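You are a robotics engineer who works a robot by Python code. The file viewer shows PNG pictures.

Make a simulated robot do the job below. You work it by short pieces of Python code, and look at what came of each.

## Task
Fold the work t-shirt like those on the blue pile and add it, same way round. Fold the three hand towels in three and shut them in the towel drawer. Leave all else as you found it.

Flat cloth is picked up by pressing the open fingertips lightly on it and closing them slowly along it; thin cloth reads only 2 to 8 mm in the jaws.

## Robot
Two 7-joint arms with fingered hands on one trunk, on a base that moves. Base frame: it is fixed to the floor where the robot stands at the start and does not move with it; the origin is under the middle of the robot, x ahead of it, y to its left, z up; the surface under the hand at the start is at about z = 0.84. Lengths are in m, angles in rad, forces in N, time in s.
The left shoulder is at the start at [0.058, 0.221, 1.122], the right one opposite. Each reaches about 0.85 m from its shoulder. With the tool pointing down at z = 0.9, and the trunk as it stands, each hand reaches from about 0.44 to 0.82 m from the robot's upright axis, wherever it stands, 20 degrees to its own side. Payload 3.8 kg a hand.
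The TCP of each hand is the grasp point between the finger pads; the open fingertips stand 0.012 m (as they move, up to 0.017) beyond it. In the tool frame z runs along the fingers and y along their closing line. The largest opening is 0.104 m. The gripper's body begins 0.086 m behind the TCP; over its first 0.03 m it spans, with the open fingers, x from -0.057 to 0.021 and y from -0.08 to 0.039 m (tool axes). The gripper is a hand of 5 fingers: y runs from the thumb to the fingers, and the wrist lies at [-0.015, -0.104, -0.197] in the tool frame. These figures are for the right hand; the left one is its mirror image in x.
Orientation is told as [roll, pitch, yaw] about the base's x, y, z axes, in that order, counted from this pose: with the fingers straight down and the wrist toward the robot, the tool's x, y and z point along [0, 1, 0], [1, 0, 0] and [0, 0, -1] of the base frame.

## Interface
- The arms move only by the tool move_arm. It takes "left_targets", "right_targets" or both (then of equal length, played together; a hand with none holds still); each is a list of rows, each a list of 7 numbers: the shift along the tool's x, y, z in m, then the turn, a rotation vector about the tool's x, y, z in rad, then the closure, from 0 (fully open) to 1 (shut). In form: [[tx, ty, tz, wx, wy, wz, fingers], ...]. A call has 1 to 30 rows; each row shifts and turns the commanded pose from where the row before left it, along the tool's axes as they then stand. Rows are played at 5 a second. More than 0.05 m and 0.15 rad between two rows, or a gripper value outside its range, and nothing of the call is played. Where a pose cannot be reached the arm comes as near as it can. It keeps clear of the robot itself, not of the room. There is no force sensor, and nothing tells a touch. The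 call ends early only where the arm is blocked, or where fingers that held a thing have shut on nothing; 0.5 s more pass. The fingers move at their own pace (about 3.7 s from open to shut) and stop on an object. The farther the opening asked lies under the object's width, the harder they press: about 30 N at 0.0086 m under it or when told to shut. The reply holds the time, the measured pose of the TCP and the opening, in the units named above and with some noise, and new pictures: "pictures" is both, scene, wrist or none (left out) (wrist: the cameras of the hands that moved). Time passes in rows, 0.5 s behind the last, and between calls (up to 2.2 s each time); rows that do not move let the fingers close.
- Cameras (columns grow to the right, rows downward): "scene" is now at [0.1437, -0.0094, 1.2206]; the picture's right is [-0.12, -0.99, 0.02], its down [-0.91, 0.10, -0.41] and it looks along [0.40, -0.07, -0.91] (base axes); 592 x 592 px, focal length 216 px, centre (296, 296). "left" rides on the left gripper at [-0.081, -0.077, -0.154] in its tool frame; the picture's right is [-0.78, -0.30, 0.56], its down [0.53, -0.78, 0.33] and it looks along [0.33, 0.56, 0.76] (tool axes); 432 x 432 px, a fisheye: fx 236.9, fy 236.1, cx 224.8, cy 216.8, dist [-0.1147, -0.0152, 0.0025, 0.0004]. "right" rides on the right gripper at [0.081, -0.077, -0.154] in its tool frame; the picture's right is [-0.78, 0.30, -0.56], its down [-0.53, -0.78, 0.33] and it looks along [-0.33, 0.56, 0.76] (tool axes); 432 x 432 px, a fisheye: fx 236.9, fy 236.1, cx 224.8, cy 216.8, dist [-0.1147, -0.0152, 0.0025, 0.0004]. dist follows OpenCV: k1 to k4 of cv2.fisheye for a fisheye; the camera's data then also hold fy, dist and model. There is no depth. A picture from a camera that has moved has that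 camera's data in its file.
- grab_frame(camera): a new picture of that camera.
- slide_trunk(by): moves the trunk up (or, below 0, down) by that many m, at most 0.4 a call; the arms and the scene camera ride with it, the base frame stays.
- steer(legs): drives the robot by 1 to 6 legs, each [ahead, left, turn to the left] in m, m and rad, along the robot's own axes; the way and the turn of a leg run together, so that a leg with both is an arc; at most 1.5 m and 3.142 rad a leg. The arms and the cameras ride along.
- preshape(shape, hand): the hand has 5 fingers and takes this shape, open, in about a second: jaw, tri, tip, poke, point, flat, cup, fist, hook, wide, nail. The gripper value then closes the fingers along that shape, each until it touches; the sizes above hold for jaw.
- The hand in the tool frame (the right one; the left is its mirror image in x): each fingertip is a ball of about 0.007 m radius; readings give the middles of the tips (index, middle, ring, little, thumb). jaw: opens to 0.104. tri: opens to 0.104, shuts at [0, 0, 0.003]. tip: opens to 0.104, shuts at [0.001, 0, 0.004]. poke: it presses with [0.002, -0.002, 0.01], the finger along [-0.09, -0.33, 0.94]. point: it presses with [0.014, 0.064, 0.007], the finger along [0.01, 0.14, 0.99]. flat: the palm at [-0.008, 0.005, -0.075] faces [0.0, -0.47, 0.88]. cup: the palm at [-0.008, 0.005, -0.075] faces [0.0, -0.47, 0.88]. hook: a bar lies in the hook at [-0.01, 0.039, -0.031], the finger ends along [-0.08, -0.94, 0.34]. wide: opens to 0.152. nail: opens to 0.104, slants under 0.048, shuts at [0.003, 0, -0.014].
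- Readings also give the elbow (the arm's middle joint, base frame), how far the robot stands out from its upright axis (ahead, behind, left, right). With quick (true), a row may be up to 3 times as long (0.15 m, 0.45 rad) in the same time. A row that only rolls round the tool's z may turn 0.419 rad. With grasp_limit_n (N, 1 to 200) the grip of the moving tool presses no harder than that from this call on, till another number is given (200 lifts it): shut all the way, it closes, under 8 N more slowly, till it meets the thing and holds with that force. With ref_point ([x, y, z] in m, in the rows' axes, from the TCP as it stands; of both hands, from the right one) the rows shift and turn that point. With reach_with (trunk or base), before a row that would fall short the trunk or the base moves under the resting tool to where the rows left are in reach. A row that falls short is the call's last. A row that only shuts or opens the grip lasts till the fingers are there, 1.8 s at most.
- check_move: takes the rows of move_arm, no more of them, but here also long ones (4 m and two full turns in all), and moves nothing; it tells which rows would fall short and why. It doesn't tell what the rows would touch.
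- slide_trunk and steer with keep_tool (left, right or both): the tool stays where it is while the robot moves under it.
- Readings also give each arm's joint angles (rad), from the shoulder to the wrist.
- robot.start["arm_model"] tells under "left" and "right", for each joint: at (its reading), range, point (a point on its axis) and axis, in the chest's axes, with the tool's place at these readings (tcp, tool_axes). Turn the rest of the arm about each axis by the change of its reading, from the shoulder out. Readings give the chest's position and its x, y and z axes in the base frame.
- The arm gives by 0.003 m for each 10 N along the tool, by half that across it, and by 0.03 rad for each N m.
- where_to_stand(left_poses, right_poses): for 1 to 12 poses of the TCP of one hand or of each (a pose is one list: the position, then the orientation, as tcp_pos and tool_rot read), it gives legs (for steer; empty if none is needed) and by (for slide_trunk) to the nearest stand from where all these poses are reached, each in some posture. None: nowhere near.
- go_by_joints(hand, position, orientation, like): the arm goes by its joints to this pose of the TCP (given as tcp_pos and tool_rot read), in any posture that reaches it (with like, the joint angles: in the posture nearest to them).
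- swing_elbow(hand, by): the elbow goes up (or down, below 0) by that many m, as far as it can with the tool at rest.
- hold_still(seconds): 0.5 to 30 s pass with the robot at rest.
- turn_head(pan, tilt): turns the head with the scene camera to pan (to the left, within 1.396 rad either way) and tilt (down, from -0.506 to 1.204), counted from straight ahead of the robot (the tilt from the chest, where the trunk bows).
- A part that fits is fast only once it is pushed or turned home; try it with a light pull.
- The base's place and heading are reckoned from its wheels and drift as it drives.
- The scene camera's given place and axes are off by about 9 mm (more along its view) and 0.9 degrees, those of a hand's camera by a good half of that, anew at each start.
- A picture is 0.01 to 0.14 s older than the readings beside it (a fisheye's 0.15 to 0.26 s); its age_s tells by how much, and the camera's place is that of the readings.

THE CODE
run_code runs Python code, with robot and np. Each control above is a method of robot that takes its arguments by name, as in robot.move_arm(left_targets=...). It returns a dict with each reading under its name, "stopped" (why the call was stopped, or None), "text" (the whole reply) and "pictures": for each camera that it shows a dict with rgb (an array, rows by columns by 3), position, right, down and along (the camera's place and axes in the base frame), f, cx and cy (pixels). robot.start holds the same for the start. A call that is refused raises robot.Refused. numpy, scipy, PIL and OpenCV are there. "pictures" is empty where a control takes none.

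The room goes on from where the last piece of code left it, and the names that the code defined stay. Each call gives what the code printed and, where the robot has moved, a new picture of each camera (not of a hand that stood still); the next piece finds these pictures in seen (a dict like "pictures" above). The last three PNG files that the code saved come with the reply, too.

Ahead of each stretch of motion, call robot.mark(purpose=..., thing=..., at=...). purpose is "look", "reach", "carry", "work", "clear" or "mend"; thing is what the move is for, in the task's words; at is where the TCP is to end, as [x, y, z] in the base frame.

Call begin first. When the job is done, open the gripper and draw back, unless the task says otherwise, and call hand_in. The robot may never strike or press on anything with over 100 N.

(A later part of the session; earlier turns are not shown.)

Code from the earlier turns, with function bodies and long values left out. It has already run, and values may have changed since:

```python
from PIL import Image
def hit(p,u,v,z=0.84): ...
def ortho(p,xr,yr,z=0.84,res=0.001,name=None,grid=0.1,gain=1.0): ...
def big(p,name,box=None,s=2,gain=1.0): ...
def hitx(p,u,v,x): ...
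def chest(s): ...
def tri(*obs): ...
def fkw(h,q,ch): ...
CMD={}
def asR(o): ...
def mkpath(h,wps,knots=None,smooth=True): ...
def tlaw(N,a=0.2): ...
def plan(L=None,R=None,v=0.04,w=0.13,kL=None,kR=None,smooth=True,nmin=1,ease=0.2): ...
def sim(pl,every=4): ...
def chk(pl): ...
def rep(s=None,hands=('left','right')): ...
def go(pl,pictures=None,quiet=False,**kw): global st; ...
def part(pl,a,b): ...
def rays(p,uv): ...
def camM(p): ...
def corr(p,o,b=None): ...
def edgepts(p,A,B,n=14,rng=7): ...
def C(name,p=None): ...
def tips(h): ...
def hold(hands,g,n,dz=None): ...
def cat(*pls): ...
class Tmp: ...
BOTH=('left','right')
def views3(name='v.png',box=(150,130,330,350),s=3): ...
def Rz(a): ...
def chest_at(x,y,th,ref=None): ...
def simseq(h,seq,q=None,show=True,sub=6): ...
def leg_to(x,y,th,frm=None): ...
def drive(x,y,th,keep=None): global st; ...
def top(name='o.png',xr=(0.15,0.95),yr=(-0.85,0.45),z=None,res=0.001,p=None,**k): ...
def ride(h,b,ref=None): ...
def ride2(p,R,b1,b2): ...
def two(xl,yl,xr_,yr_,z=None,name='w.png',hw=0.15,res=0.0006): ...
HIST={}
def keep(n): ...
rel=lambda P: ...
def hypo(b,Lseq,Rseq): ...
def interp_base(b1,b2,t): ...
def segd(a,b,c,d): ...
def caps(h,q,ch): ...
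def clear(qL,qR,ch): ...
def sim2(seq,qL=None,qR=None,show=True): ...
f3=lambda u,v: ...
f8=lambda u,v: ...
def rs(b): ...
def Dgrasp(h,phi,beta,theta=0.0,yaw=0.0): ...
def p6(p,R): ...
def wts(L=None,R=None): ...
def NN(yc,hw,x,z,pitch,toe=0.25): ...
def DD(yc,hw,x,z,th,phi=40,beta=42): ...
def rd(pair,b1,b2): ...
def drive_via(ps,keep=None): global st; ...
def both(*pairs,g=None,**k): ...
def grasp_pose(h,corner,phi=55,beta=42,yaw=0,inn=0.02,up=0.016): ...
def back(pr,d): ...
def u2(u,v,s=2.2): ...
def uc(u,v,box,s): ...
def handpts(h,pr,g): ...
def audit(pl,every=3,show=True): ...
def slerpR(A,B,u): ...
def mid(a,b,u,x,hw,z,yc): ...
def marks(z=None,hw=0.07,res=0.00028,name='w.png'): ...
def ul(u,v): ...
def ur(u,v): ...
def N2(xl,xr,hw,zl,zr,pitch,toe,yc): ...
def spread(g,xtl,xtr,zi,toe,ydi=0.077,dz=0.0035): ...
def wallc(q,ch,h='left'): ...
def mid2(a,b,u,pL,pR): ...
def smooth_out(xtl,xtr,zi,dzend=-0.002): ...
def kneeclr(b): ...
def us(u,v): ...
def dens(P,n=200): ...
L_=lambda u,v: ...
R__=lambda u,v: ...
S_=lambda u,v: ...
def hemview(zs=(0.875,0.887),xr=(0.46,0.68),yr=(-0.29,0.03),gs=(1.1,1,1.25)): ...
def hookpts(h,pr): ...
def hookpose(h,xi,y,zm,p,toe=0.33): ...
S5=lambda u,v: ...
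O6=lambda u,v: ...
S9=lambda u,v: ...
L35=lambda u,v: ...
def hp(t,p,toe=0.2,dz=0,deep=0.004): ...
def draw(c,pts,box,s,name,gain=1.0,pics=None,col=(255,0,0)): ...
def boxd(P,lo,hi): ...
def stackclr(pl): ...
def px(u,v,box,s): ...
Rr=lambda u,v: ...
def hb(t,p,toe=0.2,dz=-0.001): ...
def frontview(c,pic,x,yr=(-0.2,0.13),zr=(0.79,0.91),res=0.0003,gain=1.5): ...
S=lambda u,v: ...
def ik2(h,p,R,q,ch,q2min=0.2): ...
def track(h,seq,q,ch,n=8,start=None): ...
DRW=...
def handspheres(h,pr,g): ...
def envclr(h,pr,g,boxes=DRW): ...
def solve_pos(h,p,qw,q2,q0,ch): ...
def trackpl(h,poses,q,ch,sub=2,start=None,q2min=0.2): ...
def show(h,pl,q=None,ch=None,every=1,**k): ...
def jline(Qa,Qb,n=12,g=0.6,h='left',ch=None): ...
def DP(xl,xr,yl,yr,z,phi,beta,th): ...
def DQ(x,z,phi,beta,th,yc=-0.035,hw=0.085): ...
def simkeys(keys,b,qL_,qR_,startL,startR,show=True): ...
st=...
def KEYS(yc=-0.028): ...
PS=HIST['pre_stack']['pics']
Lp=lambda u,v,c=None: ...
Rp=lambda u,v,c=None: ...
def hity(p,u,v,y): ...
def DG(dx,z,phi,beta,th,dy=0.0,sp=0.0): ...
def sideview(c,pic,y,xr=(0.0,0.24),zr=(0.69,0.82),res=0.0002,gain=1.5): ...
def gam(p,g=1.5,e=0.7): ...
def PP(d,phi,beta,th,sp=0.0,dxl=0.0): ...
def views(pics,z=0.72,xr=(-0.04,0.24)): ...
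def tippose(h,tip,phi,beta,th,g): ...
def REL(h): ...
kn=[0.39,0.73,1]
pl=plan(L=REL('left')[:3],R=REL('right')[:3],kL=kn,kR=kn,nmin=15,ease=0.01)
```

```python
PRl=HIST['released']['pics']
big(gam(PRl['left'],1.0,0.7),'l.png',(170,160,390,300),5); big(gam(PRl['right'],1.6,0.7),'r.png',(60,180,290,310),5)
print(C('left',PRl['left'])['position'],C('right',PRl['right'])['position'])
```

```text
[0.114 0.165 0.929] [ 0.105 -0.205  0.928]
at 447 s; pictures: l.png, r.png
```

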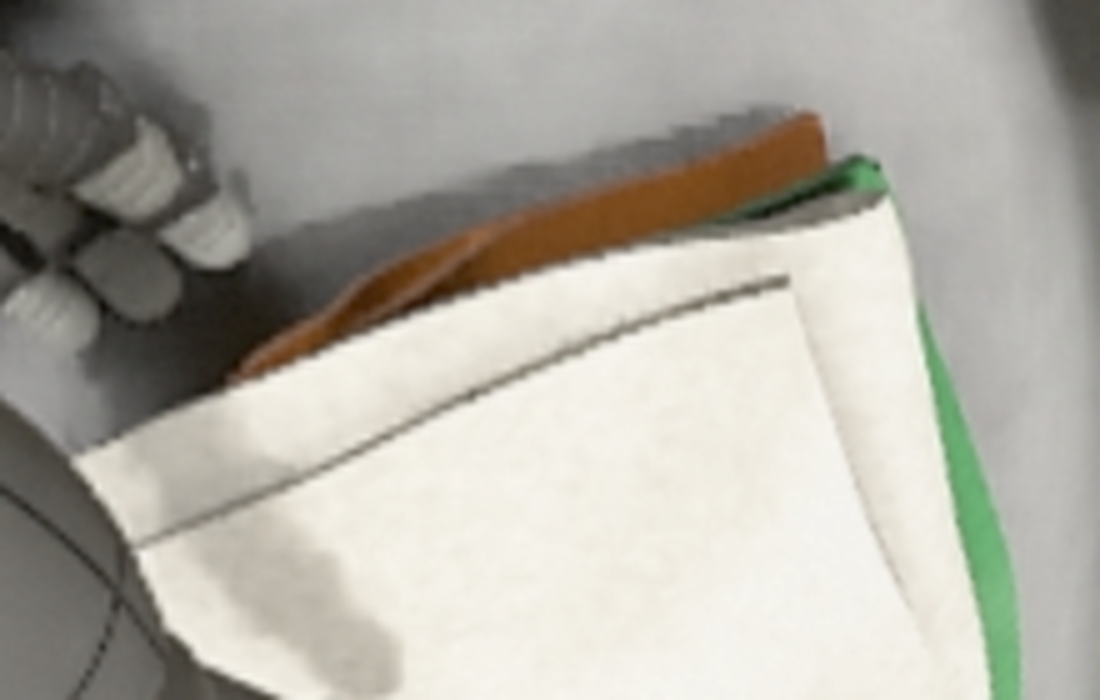

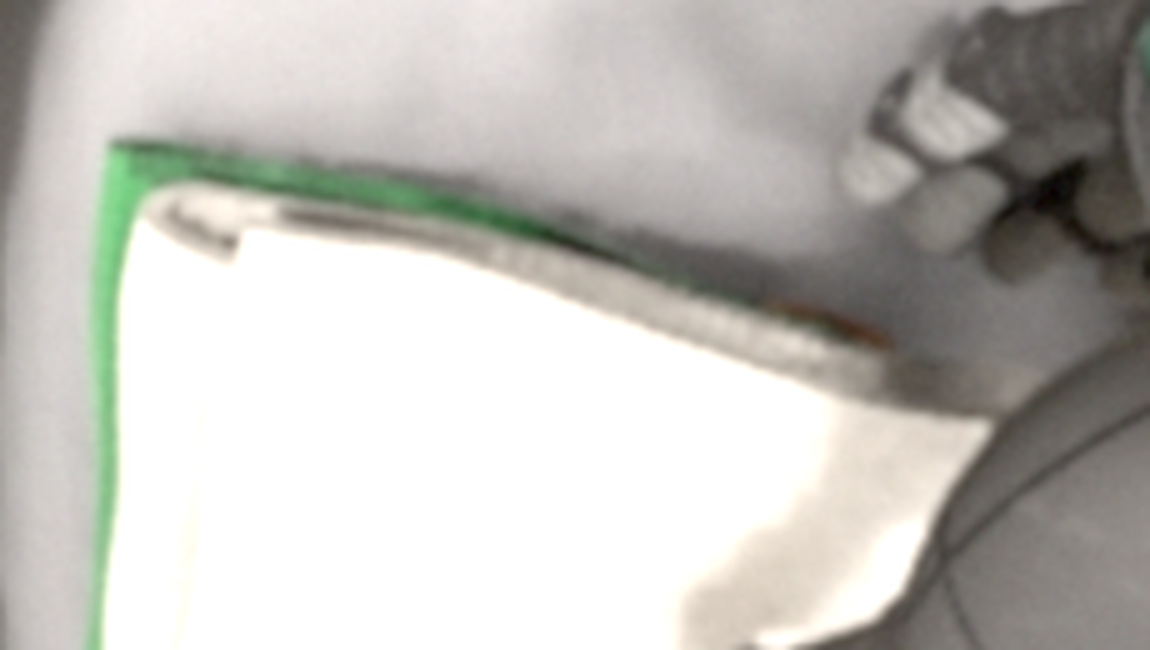

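```python
DRW[0]=([-0.072,-0.27,0.70],[-0.046,0.222,0.809]); HND=([-0.112,-0.105,0.73],[-0.06,0.05,0.747])
def Dp(h,p,phi,beta,th,g): return (np.array(p,float),Dgrasp(h,phi,beta,th,-0.026),g)
def report(pl,every=2,q2min=0.1):
    for h in pl:
        o=trackpl(h,pl[h][1],np.array(st[h+'_joint angles']),chest(st),q2min=q2min)
        for i,((q,e,E),(p,R,g)) in enumerate(zip(o,pl[h][1])):
            if i%every==every-1 or i==len(o)-1: print(h[0],i,p.round(3),'g%.2f'%g,'elb',E.round(3),q.round(2),envclr(h,(p,R),g,DRW+[HND]),'ERR %.3f'%e if e>1e-3 else '')
for pusher in BOTH:
    s=1 if pusher=='left' else -1; yp=0.10 if pusher=='left' else -0.155; r_=REL(pusher)
    with Tmp() as T:
        K=[(CMD[pusher][0]+[0.004,0.002*s,0.05],Dgrasp(pusher,70,46,88,-0.026),0.2),Dp(pusher,[0.02,yp,0.868],55,35,82,0.45),Dp(pusher,[-0.075,yp,0.86],46,28,76,0.75),Dp(pusher,[-0.098,yp,0.81],46,26,74,0.9),Dp(pusher,[-0.085,yp,0.768],46,25,74,0.95)]
        T.add(plan(**{pusher[0].upper():K},v=0.03))
        T.add(plan(**{pusher[0].upper():[Dp(pusher,[0.2,yp-0.007,0.765],46,22,78,0.95)]},v=0.04))
    print(pusher); report(T.pl)
```

```text
left
l 1 [0.047 0.109 0.795] g0.19 elb [-0.271  0.296  0.916] [ 0.86  0.28 -0.5   1.45  0.62 -1.86  2.36] [0.023, 0.013, 0.313, 0.039, 0.128, 0.102] 
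l 3 [0.046 0.109 0.831] g0.25 elb [-0.277  0.3    0.911] [ 0.83  0.28 -0.44  1.58  0.62 -1.88  2.47] [0.019, 0.023, 0.322, 0.074, 0.141, 0.107] 
l 5 [0.036 0.103 0.857] g0.35 elb [-0.294  0.302  0.897] [ 0.75  0.28 -0.38  1.74  0.61 -1.87  2.6 ] [0.021, 0.044, 0.33, 0.101, 0.157, 0.108] 
l 7 [0.02  0.1   0.868] g0.45 elb [-0.322  0.305  0.878] [ 0.63  0.29 -0.33  1.91  0.58 -1.81  2.7 ] [0.02, 0.053, 0.335, 0.11, 0.177, 0.104] 
l 9 [-0.025  0.1    0.866] g0.60 elb [-0.382  0.317  0.853] [ 0.39  0.32 -0.3   2.17  0.5  -1.71  2.8 ] [0.012, 0.053, 0.336, 0.108, 0.219, 0.092] 
l 11 [-0.075  0.1    0.86 ] g0.75 elb [-0.452  0.331  0.843] [ 0.14  0.36 -0.28  2.39  0.41 -1.57  2.86] [0.015, 0.072, 0.332, 0.112, 0.267, 0.087] 
l 13 [-0.098  0.1    0.816] g0.88 elb [-0.51   0.343  0.85 ] [-0.08  0.41 -0.28  2.4   0.34 -1.32  2.82] [0.012, 0.082, 0.331, 0.084, 0.288, 0.055] 
l 15 [-0.09   0.1    0.777] g0.94 elb [-0.52   0.343  0.851] [-0.11  0.41 -0.29  2.29  0.33 -1.16  2.78] [0.004, 0.076, 0.328, 0.051, 0.284, 0.03] 
l 17 [-0.066  0.1    0.768] g0.95 elb [-0.5    0.338  0.846] [-0.04  0.39 -0.3   2.2   0.36 -1.15  2.76] [-0.008, 0.06, 0.325, 0.028, 0.262, 0.027] 
l 19 [0.004 0.098 0.767] g0.95 elb [-0.435  0.321  0.842] [ 0.2   0.34 -0.32  1.96  0.44 -1.17  2.71] [-0.023, 0.018, 0.322, 0.007, 0.193, 0.033] 
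l 21 [0.075 0.096 0.766] g0.95 elb [-0.373  0.302  0.852] [ 0.43  0.27 -0.33  1.68  0.51 -1.14  2.63] [-0.002, 0.012, 0.32, 0.005, 0.124, 0.078] 
l 23 [0.146 0.094 0.766] g0.95 elb [-0.312  0.279  0.878] [ 0.66  0.2  -0.34  1.34  0.57 -1.08  2.54] [0.06, 0.013, 0.318, 0.004, 0.06, 0.126] 
l 25 [0.2   0.093 0.765] g0.95 elb [-0.264  0.257  0.915] [ 0.87  0.13 -0.34  0.99  0.62 -1.    2.42] [0.095, 0.014, 0.317, 0.004, 0.012, 0.168] 
right
r 1 [ 0.041 -0.146  0.795] g0.19 elb [-0.293 -0.292  0.912] [ 0.82  0.32 -0.42  1.47  0.61 -1.87  2.28] [0.015, 0.303, 0.024, 0.039, 0.133, 0.081] 
r 3 [ 0.041 -0.148  0.831] g0.25 elb [-0.3   -0.296  0.908] [ 0.79  0.33 -0.34  1.59  0.62 -1.9   2.39] [0.013, 0.316, 0.03, 0.074, 0.145, 0.091] 
r 5 [ 0.033 -0.153  0.857] g0.35 elb [-0.317 -0.3    0.895] [ 0.71  0.33 -0.26  1.74  0.63 -1.89  2.49] [0.018, 0.332, 0.043, 0.101, 0.158, 0.101] 
r 7 [ 0.02  -0.155  0.868] g0.45 elb [-0.346 -0.302  0.878] [ 0.59  0.34 -0.18  1.9   0.62 -1.83  2.57] [0.02, 0.343, 0.049, 0.11, 0.176, 0.103] 
r 9 [-0.025 -0.155  0.866] g0.60 elb [-0.411 -0.305  0.852] [ 0.34  0.34 -0.11  2.16  0.58 -1.73  2.65] [0.012, 0.342, 0.048, 0.108, 0.219, 0.092] 
r 11 [-0.075 -0.155  0.86 ] g0.75 elb [-0.487 -0.304  0.842] [ 0.06  0.34 -0.03  2.38  0.54 -1.59  2.67] [0.015, 0.34, 0.062, 0.113, 0.268, 0.086] 
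r 13 [-0.098 -0.155  0.816] g0.88 elb [-0.55  -0.299  0.849] [-0.17  0.32 -0.01  2.39  0.51 -1.34  2.58] [0.012, 0.339, 0.072, 0.085, 0.288, 0.054] 
r 15 [-0.09  -0.155  0.777] g0.94 elb [-0.558 -0.294  0.849] [-0.2   0.31 -0.02  2.28  0.51 -1.2   2.51] [0.005, 0.337, 0.066, 0.052, 0.284, 0.029] 
r 17 [-0.066 -0.155  0.768] g0.95 elb [-0.535 -0.293  0.843] [-0.11  0.3  -0.04  2.19  0.52 -1.19  2.5 ] [-0.007, 0.334, 0.049, 0.029, 0.262, 0.026] 
r 19 [ 0.004 -0.157  0.767] g0.95 elb [-0.463 -0.288  0.838] [ 0.14  0.28 -0.09  1.95  0.55 -1.22  2.48] [-0.02, 0.333, 0.007, 0.007, 0.193, 0.035] 
r 21 [ 0.075 -0.159  0.766] g0.95 elb [-0.395 -0.278  0.848] [ 0.39  0.25 -0.13  1.66  0.57 -1.2   2.43] [-0.004, 0.334, 0.0, 0.005, 0.124, 0.08] 
r 23 [ 0.146 -0.161  0.766] g0.95 elb [-0.328 -0.266  0.877] [ 0.64  0.2  -0.15  1.32  0.6  -1.14  2.35] [0.057, 0.336, -0.002, 0.004, 0.059, 0.128] 
r 25 [ 0.2   -0.162  0.765] g0.95 elb [-0.275 -0.252  0.917] [ 0.87  0.15 -0.17  0.95  0.63 -1.05  2.25] [0.091, 0.337, -0.004, 0.004, 0.012, 0.17]
at 447 s; pictures: none, as the robot has not moved
```

```python
def pushplan(h,yp,phi,th,beta=27,zp=0.778,zt=0.868):
    s=1 if h=='left' else -1; y0=CMD[h][0][1]
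    K=[(CMD[h][0]+[0.004,0.001*s,0.05],Dgrasp(h,68,46,88,-0.026),0.2),Dp(h,[0.025,y0+(yp-y0)*0.45,zt],(68+phi)/2-5,36,(88+th)/2,0.45),Dp(h,[-0.07,yp,zt-0.008],phi,beta+2,th,0.75),Dp(h,[-0.097,yp,0.818],phi,beta,th,0.9),Dp(h,[-0.085,yp,zp],phi,beta,th,0.95)]
    with Tmp() as T:
        T.add(plan(**{h[0].upper():K},v=0.03))
        T.add(plan(**{h[0].upper():[Dp(h,[0.2,yp-0.007,zp-0.004],phi,beta-3,th+2,0.95)]},v=0.04))
    return T.pl
for h,yps in (('left',(0.07,0.02,-0.03)),('right',(-0.13,-0.08,-0.03))):
  for yp in yps:
    for phi,th in ((46,76),(56,76),(46,86),(38,76)):
        pl=pushplan(h,yp,phi,th); o=trackpl(h,pl[h][1],np.array(st[h+'_joint angles']),chest(st),q2min=0.1,sub=1)
        E=np.array([a[2] for a in o]); Q=np.array([a[0] for a in o]); k=np.abs(E[:,1]).argmax()
        print(h,yp,phi,th,'elb',E[k].round(3),'q4max %.2f q4min %.2f q7max %.2f q6min %.2f err %.3f'%(Q[:,3].max(),Q[:,3].min(),Q[:,6].max(),Q[:,5].min(),max(a[1] for a in o)))
```

```text
left 0.07 46 76 elb [-0.486  0.337  0.845] q4max 2.38 q4min 0.98 q7max 2.94 q6min -1.89 err 0.000
left 0.07 56 76 elb [-0.476  0.342  0.846] q4max 2.35 q4min 0.87 q7max 2.76 q6min -1.89 err 0.000
left 0.07 46 86 elb [-0.458  0.32   0.839] q4max 2.32 q4min 0.80 q7max 2.97 q6min -1.91 err 0.000
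left 0.07 38 76 elb [-0.508  0.303  0.836] q4max 2.39 q4min 1.04 q7max 2.98 q6min -1.89 err 0.000
left 0.02 46 76 elb [-0.47   0.304  0.834] q4max 2.31 q4min 0.90 q7max 2.98 q6min -1.89 err 0.000
left 0.02 56 76 elb [-0.452  0.323  0.84 ] q4max 2.30 q4min 0.79 q7max 2.85 q6min -1.88 err 0.000
left 0.02 46 86 elb [-0.273  0.296  0.914] q4max 2.26 q4min 0.70 q7max 2.98 q6min -1.91 err 0.000
left 0.02 38 76 elb [-0.277  0.296  0.91 ] q4max 2.32 q4min 0.96 q7max 2.98 q6min -1.89 err 0.009
left -0.03 46 76 elb [-0.273  0.296  0.914] q4max 2.22 q4min 0.77 q7max 2.98 q6min -1.89 err 0.008
left -0.03 56 76 elb [-0.427  0.298  0.837] q4max 2.22 q4min 0.65 q7max 2.94 q6min -1.88 err 0.000
left -0.03 46 86 elb [-0.273  0.296  0.913] q4max 2.19 q4min 0.49 q7max 2.98 q6min -1.91 err 0.024
left -0.03 38 76 elb [-0.273  0.296  0.914] q4max 2.26 q4min 0.82 q7max 2.98 q6min -1.89 err 0.037
right -0.13 46 76 elb [-0.528 -0.305  0.846] q4max 2.40 q4min 0.98 q7max 2.75 q6min -1.91 err 0.000
right -0.13 56 76 elb [-0.479 -0.313  0.845] q4max 2.36 q4min 0.85 q7max 2.59 q6min -1.90 err 0.000
right -0.13 46 86 elb [-0.485 -0.297  0.84 ] q4max 2.34 q4min 0.80 q7max 2.80 q6min -1.93 err 0.000
right -0.13 38 76 elb [-0.536 -0.299  0.845] q4max 2.43 q4min 1.06 q7max 2.89 q6min -1.91 err 0.000
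right -0.08 46 76 elb [-0.514 -0.298  0.842] q4max 2.39 q4min 0.98 q7max 2.86 q6min -1.91 err 0.000
right -0.08 56 76 elb [-0.503 -0.304  0.843] q4max 2.35 q4min 0.86 q7max 2.69 q6min -1.90 err 0.000
right -0.08 46 86 elb [-0.295 -0.292  0.91 ] q4max 2.33 q4min 0.79 q7max 2.90 q6min -1.93 err 0.000
right -0.08 38 76 elb [-0.295 -0.292  0.911] q4max 2.40 q4min 1.04 q7max 2.98 q6min -1.91 err 0.000
right -0.03 46 76 elb [-0.295 -0.292  0.91 ] q4max 2.34 q4min 0.93 q7max 2.96 q6min -1.91 err 0.000
right -0.03 56 76 elb [-0.295 -0.292  0.91 ] q4max 2.32 q4min 0.82 q7max 2.78 q6min -1.90 err 0.000
right -0.03 46 86 elb [-0.295 -0.292  0.91 ] q4max 2.28 q4min 0.73 q7max 2.98 q6min -1.93 err 0.000
right -0.03 38 76 elb [-0.295 -0.292  0.911] q4max 2.34 q4min 0.99 q7max 2.98 q6min -1.91 err 0.000
at 447 s; pictures: none, as the robot has not moved
```

```python
cL,cR,cS=C('left',PRl['left']),C('right',PRl['right']),C('scene',PRl['scene'])
S=lambda u,v:(cS,*px(u,v,(220,290),6)); Lq=lambda u,v:(cL,*px(u,v,(170,160),5)); Rq=lambda u,v:(cR,*px(u,v,(60,180),5))
print('far left',tri(S(248,274),Lq(890,198)),'far right',tri(S(717,272),Rq(140,215)))
print('thumb shadows',tri(S(318,425),Lq(385,680)),tri(S(662,437),Rq(682,610)))
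for z in (0.75,0.76,0.77):
    print(z,[hit(*S(*a),z=z).round(3) for a in [(238,548),(808,540),(194,505),(248,274),(717,272)]])
a=ortho(gam(cL,0.8,1),(-0.06,0.22),(-0.2,0.16),z=0.76,res=0.0006,grid=0.04); b=ortho(gam(cR,1.0,1),(-0.06,0.22),(-0.2,0.16),z=0.76,res=0.0006,grid=0.04); c=ortho(gam(cS,1.0,1),(-0.06,0.22),(-0.2,0.16),z=0.76,res=0.0006,grid=0.04)
Image.fromarray(np.vstack([np.hstack([a,b]),np.hstack([c,((a.astype(int)+b)//2).astype(np.uint8)])])).save('o.png')
```

```text
far left (array([0.154, 0.114, 0.758]), np.float64(0.0006)) far right (array([ 0.153, -0.139,  0.763]), np.float64(0.0023))
thumb shadows (array([0.049, 0.066, 0.764]), np.float64(0.0001)) (array([ 0.047, -0.095,  0.758]), np.float64(0.0017))
0.75 [array([-0.007,  0.098,  0.75 ]), array([-0.005, -0.156,  0.75 ]), array([0.015, 0.121, 0.75 ]), array([0.163, 0.115, 0.75 ]), array([ 0.163, -0.144,  0.75 ])]
0.76 [array([-0.014,  0.097,  0.76 ]), array([-0.012, -0.152,  0.76 ]), array([0.008, 0.119, 0.76 ]), array([0.153, 0.113, 0.76 ]), array([ 0.153, -0.141,  0.76 ])]
0.77 [array([-0.021,  0.095,  0.77 ]), array([-0.019, -0.149,  0.77 ]), array([0.001, 0.117, 0.77 ]), array([0.143, 0.111, 0.77 ]), array([ 0.143, -0.138,  0.77 ])]
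at 447 s; pictures: o.png
```

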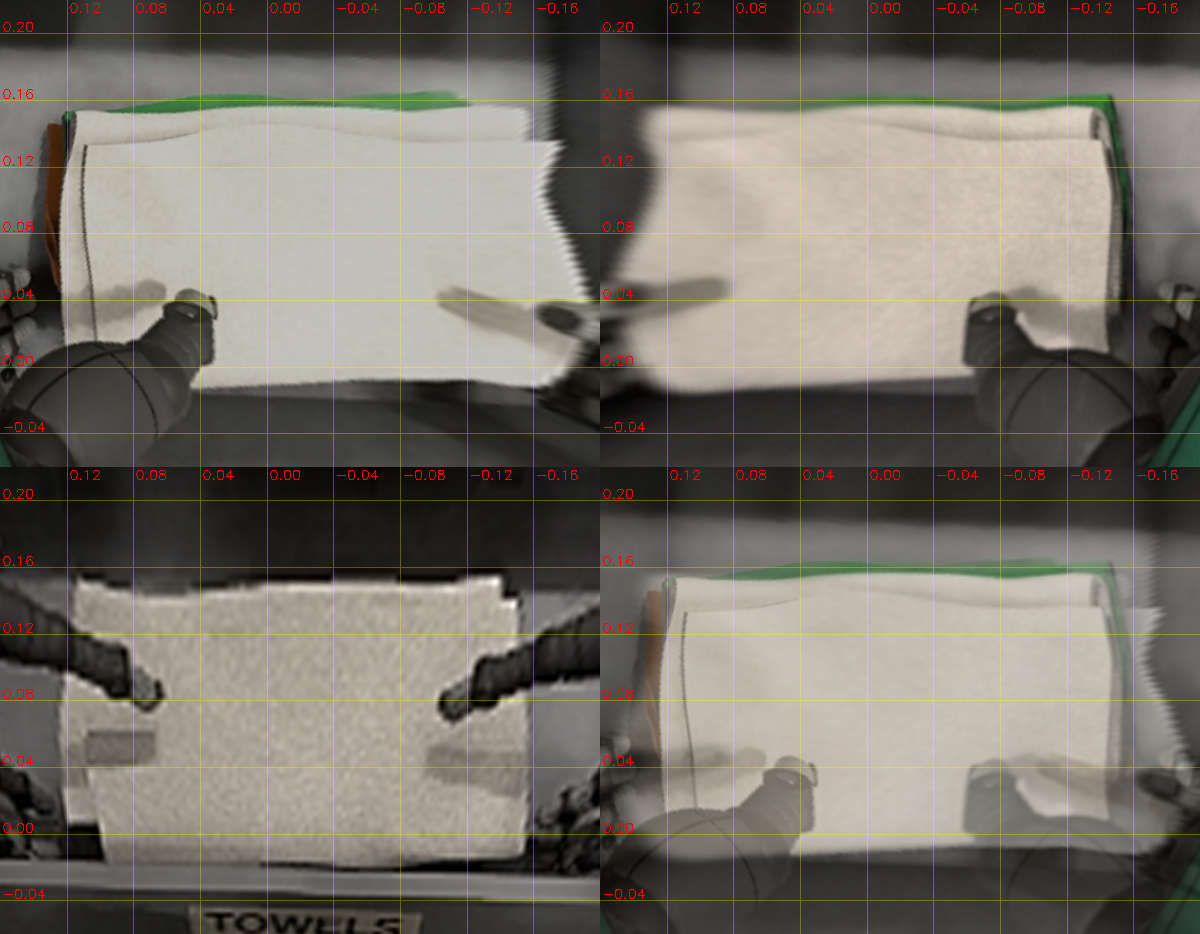

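```python
yp=-0.035
KR=[(CMD['right'][0]+[0.005,0.0,0.05],Dgrasp('right',70,46,88,-0.026),0.2),Dp('right',[0.025,-0.11,0.872],58,36,84,0.42),Dp('right',[-0.068,yp-0.01,0.866],52,30,80,0.72),Dp('right',[-0.097,yp,0.825],52,28,80,0.88),Dp('right',[-0.088,yp,0.786],52,28,80,0.96)]
KL=[(CMD['left'][0]+[0.005,0.001,0.05],Dgrasp('left',70,46,88,-0.026),0.18),Dp('left',[0.06,0.112,0.872],58,38,84,0.18),Dp('left',[0.07,0.118,0.895],50,30,78,0.18)]
pl=plan(L=KL,R=KR,kR=[0.17,0.42,0.72,0.87,1],kL=[0.17,0.5,1],v=0.03,nmin=15,ease=0.12)
report(pl); audit(pl,40); chk(pl)
with Tmp() as T2:
    T2.add(pl); T2.add(plan(R=[Dp('right',[0.205,yp-0.008,0.781],50,24,80,0.96)],v=0.03))
```

```text
l 1 [0.046 0.108 0.795] g0.18 elb [-0.271  0.296  0.915] [ 0.86  0.28 -0.5   1.45  0.62 -1.86  2.36] [0.022, 0.014, 0.311, 0.038, 0.129, 0.101] 
l 3 [0.05  0.109 0.826] g0.18 elb [-0.272  0.298  0.915] [ 0.85  0.28 -0.45  1.53  0.62 -1.88  2.45] [0.023, 0.019, 0.319, 0.067, 0.136, 0.108] 
l 5 [0.055 0.11  0.851] g0.18 elb [-0.275  0.298  0.912] [ 0.83  0.27 -0.4   1.6   0.62 -1.88  2.53] [0.031, 0.034, 0.329, 0.09, 0.137, 0.118] 
l 7 [0.059 0.112 0.869] g0.18 elb [-0.281  0.299  0.907] [ 0.81  0.27 -0.36  1.67  0.62 -1.86  2.59] [0.04, 0.045, 0.339, 0.106, 0.141, 0.126] 
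l 9 [0.062 0.113 0.879] g0.18 elb [-0.288  0.301  0.902] [ 0.78  0.28 -0.33  1.72  0.6  -1.82  2.62] [0.046, 0.05, 0.346, 0.113, 0.138, 0.131] 
l 11 [0.065 0.114 0.887] g0.18 elb [-0.295  0.302  0.896] [ 0.74  0.28 -0.31  1.76  0.59 -1.77  2.65] [0.052, 0.054, 0.353, 0.119, 0.134, 0.136] 
l 13 [0.068 0.116 0.892] g0.18 elb [-0.302  0.303  0.891] [ 0.71  0.28 -0.28  1.8   0.58 -1.73  2.67] [0.055, 0.057, 0.358, 0.122, 0.13, 0.139] 
l 15 [0.07  0.118 0.895] g0.18 elb [-0.309  0.304  0.886] [ 0.68  0.28 -0.27  1.83  0.57 -1.68  2.67] [0.057, 0.057, 0.363, 0.123, 0.127, 0.14] 
l 16 [0.07  0.118 0.895] g0.18 elb [-0.311  0.304  0.885] [ 0.67  0.28 -0.26  1.83  0.57 -1.67  2.67] [0.057, 0.057, 0.363, 0.123, 0.126, 0.14] 
r 1 [ 0.042 -0.145  0.794] g0.19 elb [-0.292 -0.291  0.913] [ 0.83  0.31 -0.42  1.46  0.6  -1.87  2.28] [0.016, 0.302, 0.025, 0.038, 0.132, 0.081] 
r 3 [ 0.042 -0.143  0.829] g0.24 elb [-0.296 -0.292  0.91 ] [ 0.81  0.31 -0.36  1.57  0.62 -1.91  2.38] [0.014, 0.309, 0.034, 0.072, 0.143, 0.088] 
r 5 [ 0.033 -0.124  0.864] g0.35 elb [-0.309 -0.285  0.896] [ 0.74  0.28 -0.3   1.74  0.61 -1.91  2.53] [0.024, 0.307, 0.069, 0.107, 0.16, 0.095] 
r 7 [ 0.016 -0.1    0.872] g0.47 elb [-0.332 -0.277  0.877] [ 0.64  0.25 -0.29  1.9   0.57 -1.86  2.64] [0.025, 0.292, 0.094, 0.115, 0.181, 0.088] 
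r 9 [-0.026 -0.069  0.87 ] g0.59 elb [-0.372 -0.269  0.855] [ 0.48  0.24 -0.34  2.11  0.48 -1.81  2.76] [0.018, 0.26, 0.124, 0.114, 0.222, 0.08] 
r 11 [-0.068 -0.045  0.866] g0.72 elb [-0.41  -0.267  0.841] [ 0.34  0.24 -0.4   2.26  0.4  -1.77  2.84] [0.019, 0.236, 0.152, 0.118, 0.261, 0.078] 
r 13 [-0.096 -0.035  0.833] g0.85 elb [-0.456 -0.277  0.835] [ 0.18  0.28 -0.43  2.32  0.34 -1.62  2.85] [0.014, 0.227, 0.161, 0.1, 0.288, 0.049] 
r 15 [-0.093 -0.035  0.796] g0.94 elb [-0.473 -0.282  0.836] [ 0.12  0.3  -0.44  2.25  0.31 -1.49  2.82] [0.008, 0.224, 0.143, 0.069, 0.285, 0.014] 
r 16 [-0.088 -0.035  0.786] g0.96 elb [-0.473 -0.282  0.836] [ 0.12  0.3  -0.45  2.21  0.31 -1.46  2.81] [0.003, 0.222, 0.134, 0.06, 0.281, 0.005] 
16  l [0.07  0.118 0.895] g0.18 q [ 0.67  0.28 -0.26  1.83  0.57 -1.67  2.67] elb [-0.31  0.3   0.88] low 0.837 r [-0.088 -0.035  0.786] g0.96 q [ 0.12  0.3  -0.45  2.22  0.31 -1.46  2.81] elb [-0.47 -0.28  0.84] low 0.758 0.177
rows 17 minclear (np.float64(0.144), 'hand', 'hand') err 0.0002 Lelb ymax 0.305 zmin 0.885 Relb ymin -0.292 zmin 0.836
CHECK: every row is in reach
Traceback (most recent call last):
  File "code222", line 6, in <module>
    with Tmp() as T2:
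         ~~~^^
  File "code18", line 20, in __exit__
    CMD.update(s.sv); s.pl=cat(*s.pls) if s.pls else None
                           ~~~^^^^^^^^
  File "code18", line 12, in cat
    def cat(*pls): return {h:(sum([p[h][0] for p in pls],[]),sum([p[h][1] for p in pls],[])) for h in pls[0]}
                                   ~^^^
KeyError: 'left'
at 447 s; pictures: scene
```

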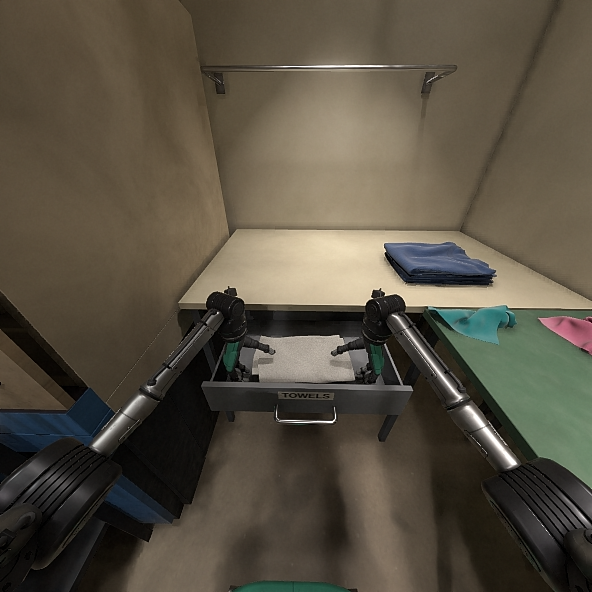

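```python
print(np.abs(CMD['right'][0]-st['right_tcp_pos']).max(),np.abs(CMD['left'][0]-st['left_tcp_pos']).max())
robot.mark(purpose='reach',thing='towel drawer',at=[-0.088,-0.035,0.786])
go(pl,pictures='both',grasp_limit_n=200); keep('pre_push')
PPu=st['pictures']
big(gam(PPu['left'],1.0,0.8),'l.png',(130,130,400,400),4); big(gam(PPu['right'],1.5,0.8),'r.png',(20,130,290,400),4); big(PPu['scene'],'s.png',(190,290,430,440),5,1.3)
print(tips('right').round(3))
```

```text
0.0013234864711183514 0.0003856085199798187
t 451.4 stopped None base [-0.5399, 0.0173, -0.02] chest [-0.5173, 0.0142, 1.1261] out [0.62, 0.36, 0.36, 0.34]
  left [0.0703, 0.1191, 0.894] [-0.403, 1.155, 1.885] w 0.0855 elb [-0.312, 0.3049, 0.8849] q [0.668, 0.284, -0.26, 1.833, 0.578, -1.663, 2.677] dev [ 0.     0.001 -0.001]
  right [-0.0889, -0.0342, 0.786] [0.36, 1.166, -1.934] w 0.0051 elb [-0.4829, -0.2589, 0.8299] q [0.082, 0.218, -0.407, 2.218, 0.267, -1.485, 2.735] dev [-0.001  0.001  0.   ]
[[-0.083 -0.038  0.779]
 [-0.096 -0.027  0.775]
 [-0.111 -0.021  0.773]
 [-0.13  -0.021  0.773]
 [-0.086 -0.03   0.793]]
at 451 s; pictures: scene, right, left, l.png, r.png, s.png
```

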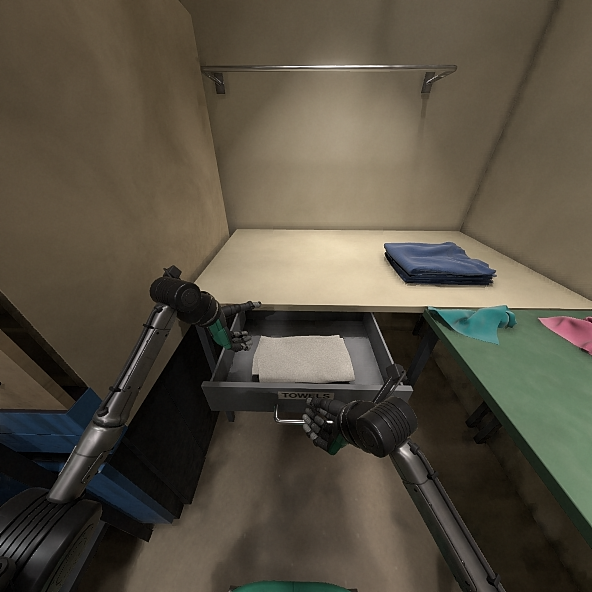

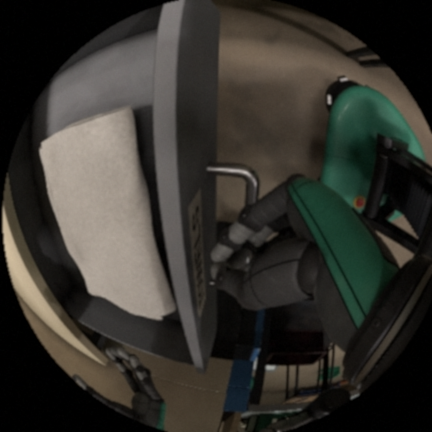

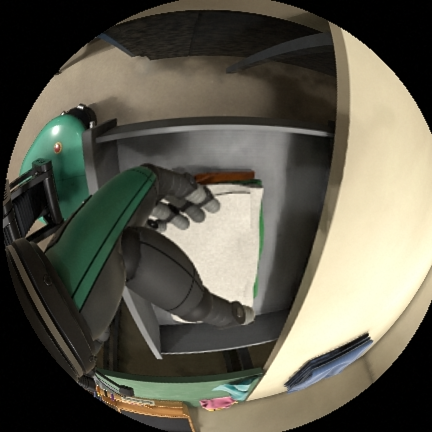

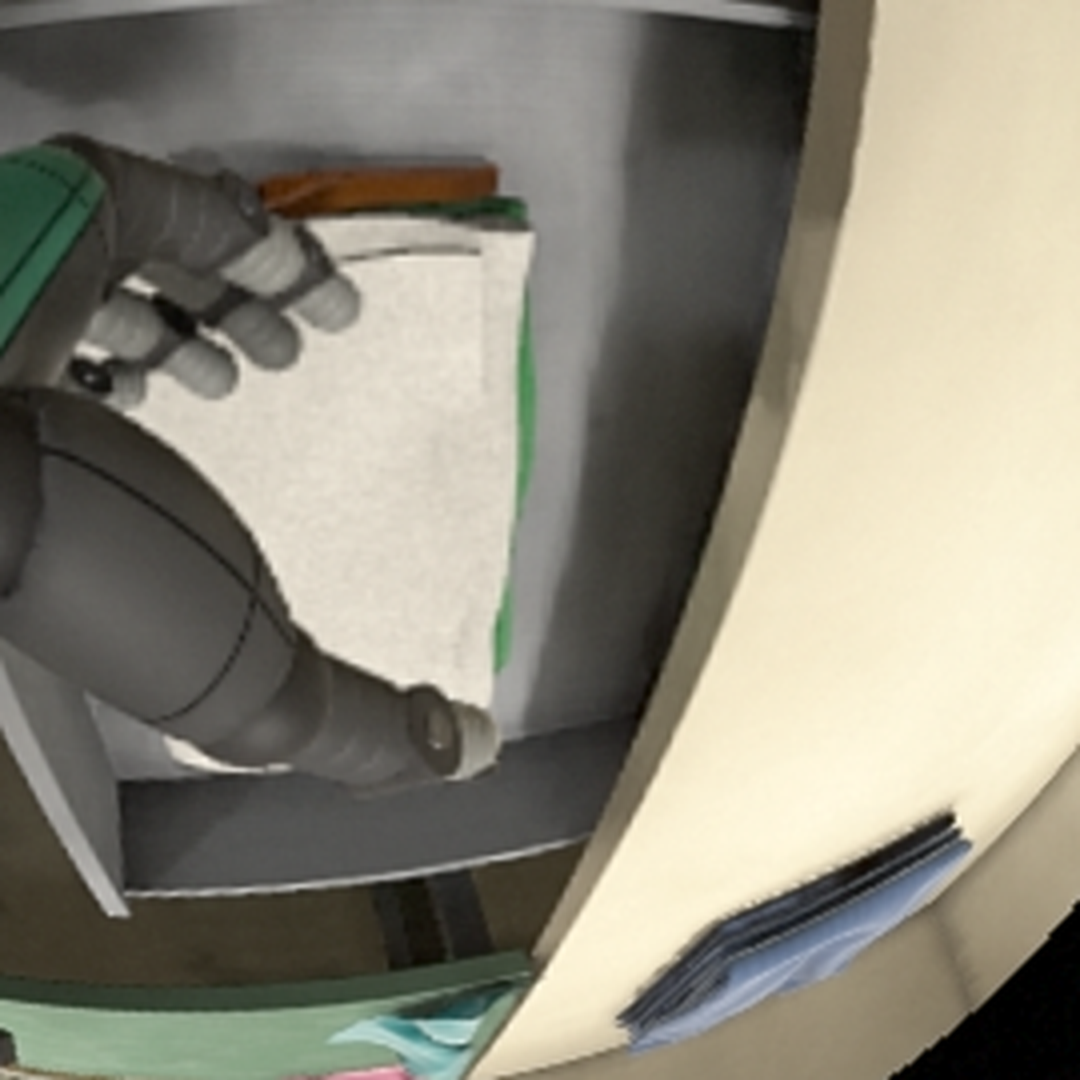

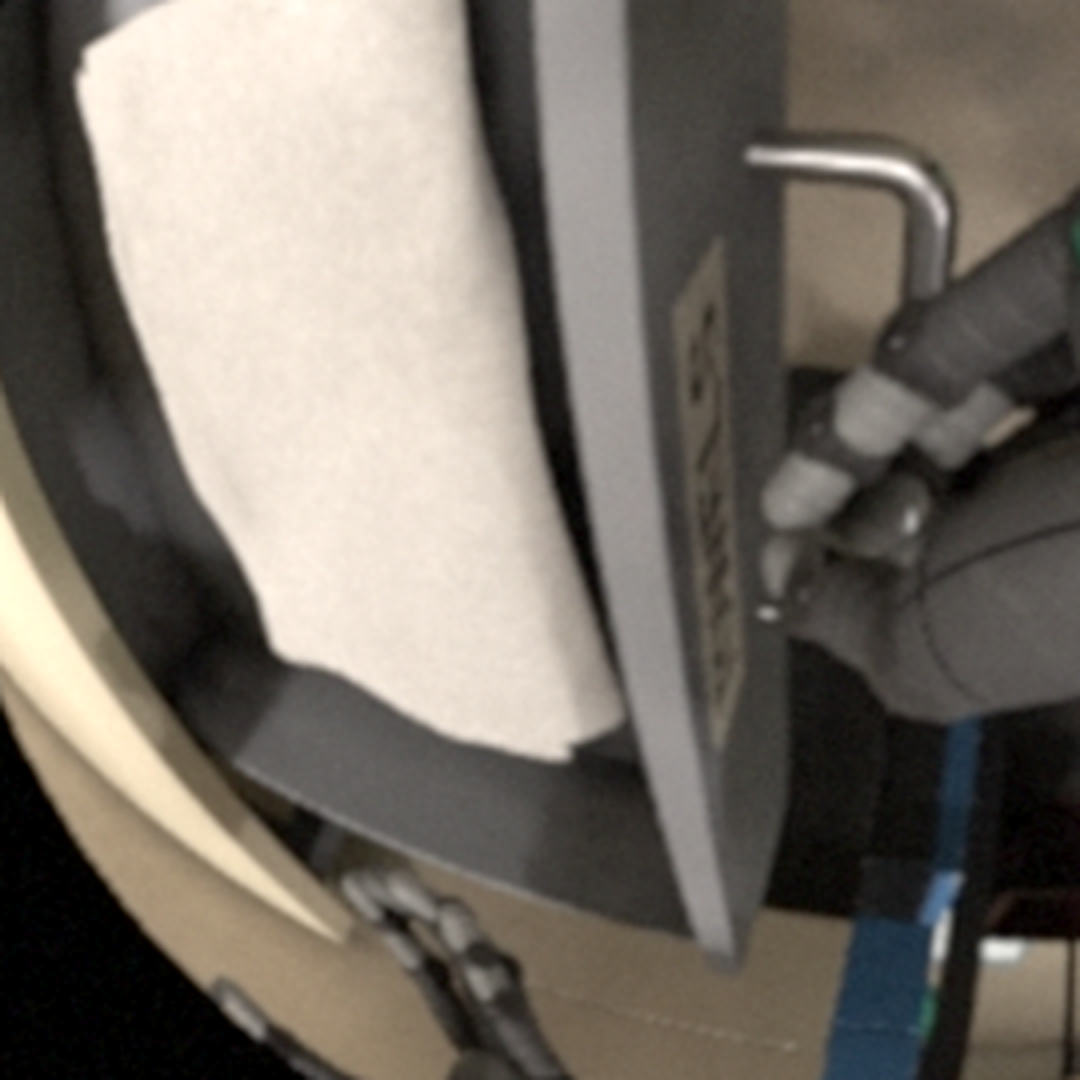

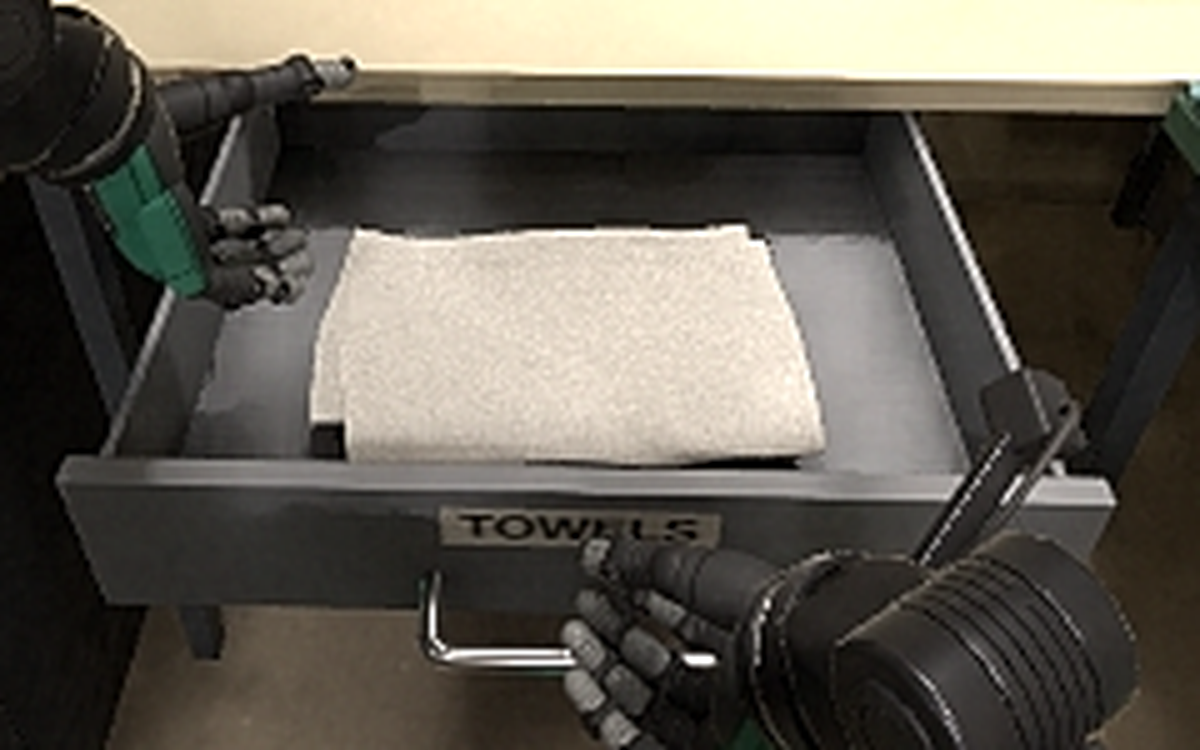

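```python
cL,cR,cS=C('left',PPu['left']),C('right',PPu['right']),C('scene',PPu['scene'])
S=lambda u,v:(cS,*px(u,v,(190,290),5)); Rq=lambda u,v:(cR,*px(u,v,(20,130),4)); Lq=lambda u,v:(cL,*px(u,v,(130,130),4))
big(gam(PPu['right'],1.3,0.6),'r.png',(30,90,190,250),6)
print('near right',tri(S(822,447),(cR,131,107.5)),'near left',tri(S(349,460),Rq(628,722)),'flap',tri(S(311,421),Rq(575,752)))
print('far left',tri(S(357,228),Lq(533,234),Rq(278,660)),'far right',tri(S(747,226),Rq(78,75)))
cL0=C('left',PRl['left']); L0q=lambda u,v:(cL0,*px(u,v,(170,160),5))
print('orange far corner',tri(Lq(496,163),L0q(820,113)),'cross',tri(Lq(340,172),L0q(500,222)))
cL1=C('left',PS['left']); cL2=C('left',HIST['pull4']['pics']['left']); cL3=C('left',HIST['stack_grip']['pics']['left'])
A=lambda u,v:(cL1,*px(u,v,(170,130),4)); B=lambda u,v:(cL3,*px(u,v,(150,130),4))
print('table: orange end',tri(A(843,322),B(820,300)),'white fold',tri(A(893,412),B(873,418)))
Image.fromarray(sideview('left',PRl['left'],0.122,xr=(-0.04,0.2),zr=(0.66,0.80),gain=1.0)).save('l.png')
```

```text
near right (array([-0.007, -0.153,  0.758]), np.float64(0.0015)) near left (array([-0.015,  0.096,  0.759]), np.float64(0.0)) flap (array([0.007, 0.119, 0.763]), np.float64(0.0011))
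far left (array([0.149, 0.114, 0.767]), np.float64(0.0035)) far right (array([ 0.144, -0.139,  0.771]), np.float64(0.0014))
orange far corner (array([0.156, 0.12 , 0.708]), np.float64(0.0006)) cross (array([0.091, 0.128, 0.73 ]), np.float64(0.0006))
table: orange end (array([0.306, 0.109, 0.869]), np.float64(0.0017)) white fold (array([0.3  , 0.106, 0.901]), np.float64(0.0006))
at 451 s; pictures: r.png, l.png
```

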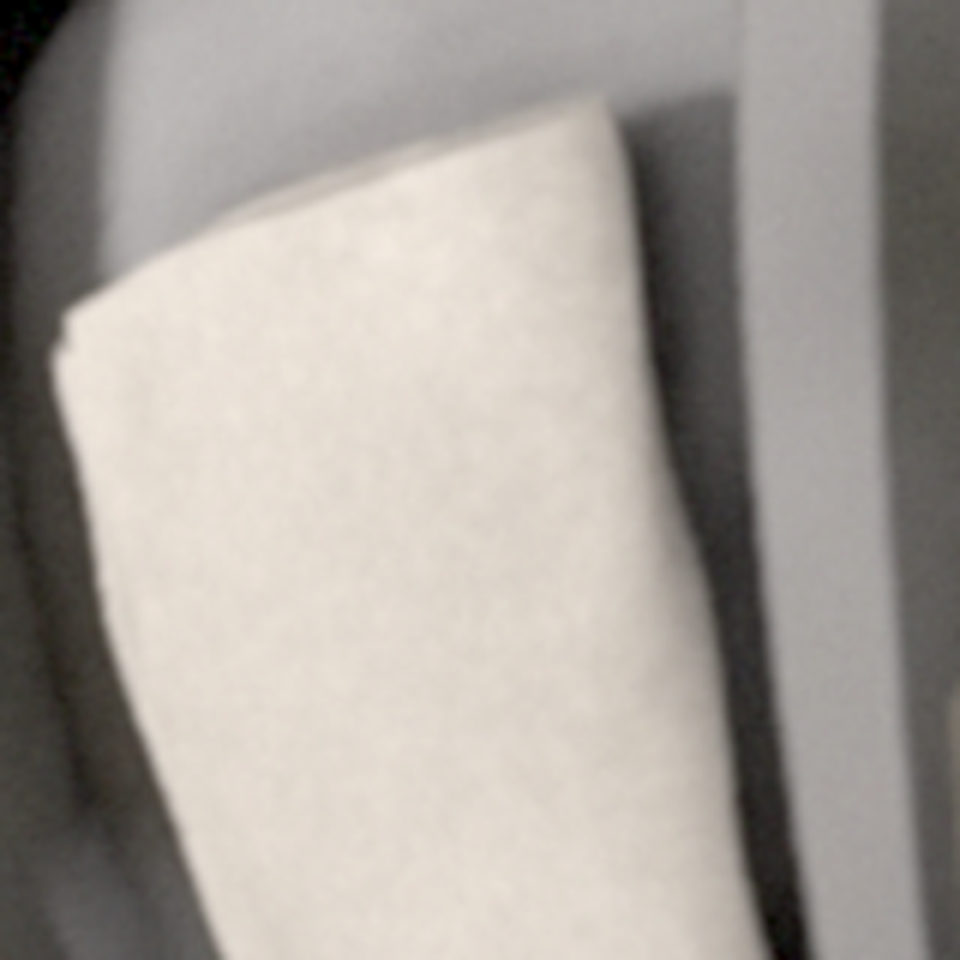

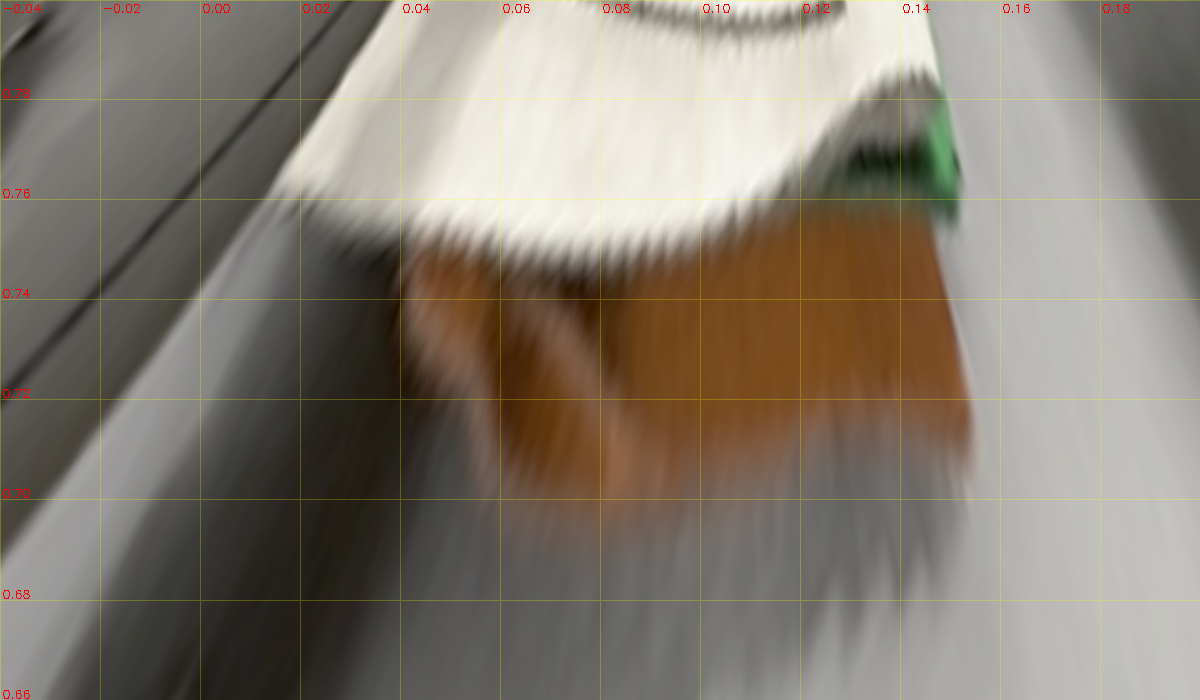

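```python
print([hit(*Rq(*a),z=0.808).round(3) for a in [(630,100),(640,400),(665,620)]],'post',hitx(*Rq(748,155),-0.062))
pl=plan(R=[Dp('right',[-0.07,yp-0.0005,0.785],52,28,80,1),Dp('right',[0.06,yp-0.004,0.784],52,27,80,1),Dp('right',[0.19,yp-0.007,0.782],51,25,80,1),Dp('right',[0.207,yp-0.0075,0.782],51,25,80,1)],kR=[0.11,0.46,0.84,1],v=0.03,ease=0.15)
report(pl,1); audit(pl,40); chk(pl)
Pp,r=handspheres('right',pl['right'][1][-1][:2],1); print('to table',(boxd(Pp,[0.21,-1,0.812],[1,1,0.842])-r).round(3)); print('to handle',(boxd(Pp,[0.172,-0.105,0.732],[0.218,0.05,0.745])-r).min())
```

```text
[array([-0.065, -0.124,  0.808]), array([-0.062, -0.075,  0.808]), array([-0.059, -0.022,  0.808])] post [-0.062 -0.09   0.737]
r 0 [-0.084 -0.035  0.786] g0.97 elb [-0.479 -0.259  0.83 ] [ 0.1   0.21 -0.4   2.2   0.28 -1.49  2.73] [-0.001, 0.221, 0.132, 0.057, 0.277, 0.005] 
r 1 [-0.074 -0.035  0.785] g0.99 elb [-0.47  -0.257  0.83 ] [ 0.13  0.21 -0.4   2.17  0.29 -1.48  2.72] [-0.007, 0.218, 0.129, 0.051, 0.267, 0.004] 
r 2 [-0.057 -0.036  0.785] g1.00 elb [-0.456 -0.253  0.831] [ 0.17  0.19 -0.39  2.11  0.3  -1.48  2.71] [-0.009, 0.216, 0.125, 0.044, 0.251, 0.001] 
r 3 [-0.034 -0.036  0.785] g1.00 elb [-0.437 -0.249  0.832] [ 0.24  0.17 -0.38  2.04  0.32 -1.47  2.69] [-0.01, 0.215, 0.122, 0.039, 0.228, -0.002] 
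r 4 [-0.007 -0.037  0.784] g1.00 elb [-0.414 -0.244  0.836] [ 0.32  0.15 -0.37  1.94  0.34 -1.46  2.67] [-0.012, 0.215, 0.121, 0.035, 0.201, -0.002] 
r 5 [ 0.022 -0.038  0.784] g1.00 elb [-0.391 -0.238  0.842] [ 0.4   0.13 -0.36  1.83  0.36 -1.44  2.64] [-0.012, 0.216, 0.12, 0.032, 0.172, 0.009] 
r 6 [ 0.05  -0.039  0.784] g1.00 elb [-0.37  -0.233  0.85 ] [ 0.48  0.11 -0.35  1.72  0.38 -1.41  2.61] [-0.004, 0.217, 0.118, 0.031, 0.145, 0.027] 
r 7 [ 0.075 -0.039  0.784] g1.00 elb [-0.349 -0.23   0.859] [ 0.55  0.1  -0.34  1.61  0.4  -1.38  2.59] [0.01, 0.217, 0.117, 0.031, 0.121, 0.045] 
r 8 [ 0.102 -0.04   0.783] g1.00 elb [-0.327 -0.23   0.872] [ 0.64  0.1  -0.36  1.48  0.44 -1.33  2.58] [0.033, 0.218, 0.115, 0.03, 0.095, 0.069] 
r 9 [ 0.129 -0.041  0.783] g1.00 elb [-0.305 -0.23   0.887] [ 0.73  0.1  -0.38  1.34  0.48 -1.27  2.57] [0.059, 0.218, 0.113, 0.029, 0.068, 0.094] 
r 10 [ 0.155 -0.041  0.782] g1.00 elb [-0.286 -0.222  0.902] [ 0.82  0.07 -0.37  1.2   0.5  -1.21  2.53] [0.084, 0.219, 0.111, 0.028, 0.045, 0.118] 
r 11 [ 0.176 -0.042  0.782] g1.00 elb [-0.27  -0.215  0.917] [ 0.89  0.05 -0.37  1.06  0.51 -1.16  2.49] [0.104, 0.219, 0.11, 0.027, 0.027, 0.137] 
r 12 [ 0.19  -0.042  0.782] g1.00 elb [-0.258 -0.21   0.931] [ 0.95  0.03 -0.36  0.95  0.52 -1.13  2.46] [0.118, 0.219, 0.109, 0.027, 0.015, 0.149] 
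r 13 [ 0.2   -0.042  0.782] g1.00 elb [-0.25  -0.206  0.941] [ 0.99  0.01 -0.36  0.87  0.53 -1.1   2.43] [0.126, 0.22, 0.109, 0.027, 0.006, 0.158] 
r 14 [ 0.205 -0.042  0.782] g1.00 elb [-0.245 -0.203  0.948] [ 1.02  0.   -0.36  0.82  0.54 -1.08  2.42] [0.13, 0.22, 0.109, 0.027, -0.0, 0.163] 
r 15 [ 0.207 -0.042  0.782] g1.00 elb [-0.243 -0.202  0.95 ] [ 1.03 -0.   -0.35  0.8   0.54 -1.08  2.41] [0.131, 0.22, 0.109, 0.027, -0.002, 0.164] 
15  l [0.07  0.118 0.895] g0.18 q [ 0.67  0.28 -0.26  1.83  0.58 -1.67  2.68] elb [-0.31  0.31  0.89] low 0.837 r [ 0.207 -0.042  0.782] g1.00 q [ 1.02 -0.03 -0.29  0.8   0.49 -1.09  2.39] elb [-0.24 -0.2   0.95] low 0.752 0.163
rows 16 minclear (np.float64(0.131), 'hand', 'hand') err 0.0001 Lelb ymax 0.305 zmin 0.885 Relb ymin -0.259 zmin 0.830
CHECK: every row is in reach
to table [0.03  0.045 0.053 0.05  0.033 0.051 0.062 0.063 0.041 0.059 0.072 0.075 0.054 0.071 0.081 0.086 0.016 0.004 0.021 0.05  0.074 0.064 0.093 0.114 0.055]
to handle 0.000857710940302174
at 451 s; pictures: scene
```

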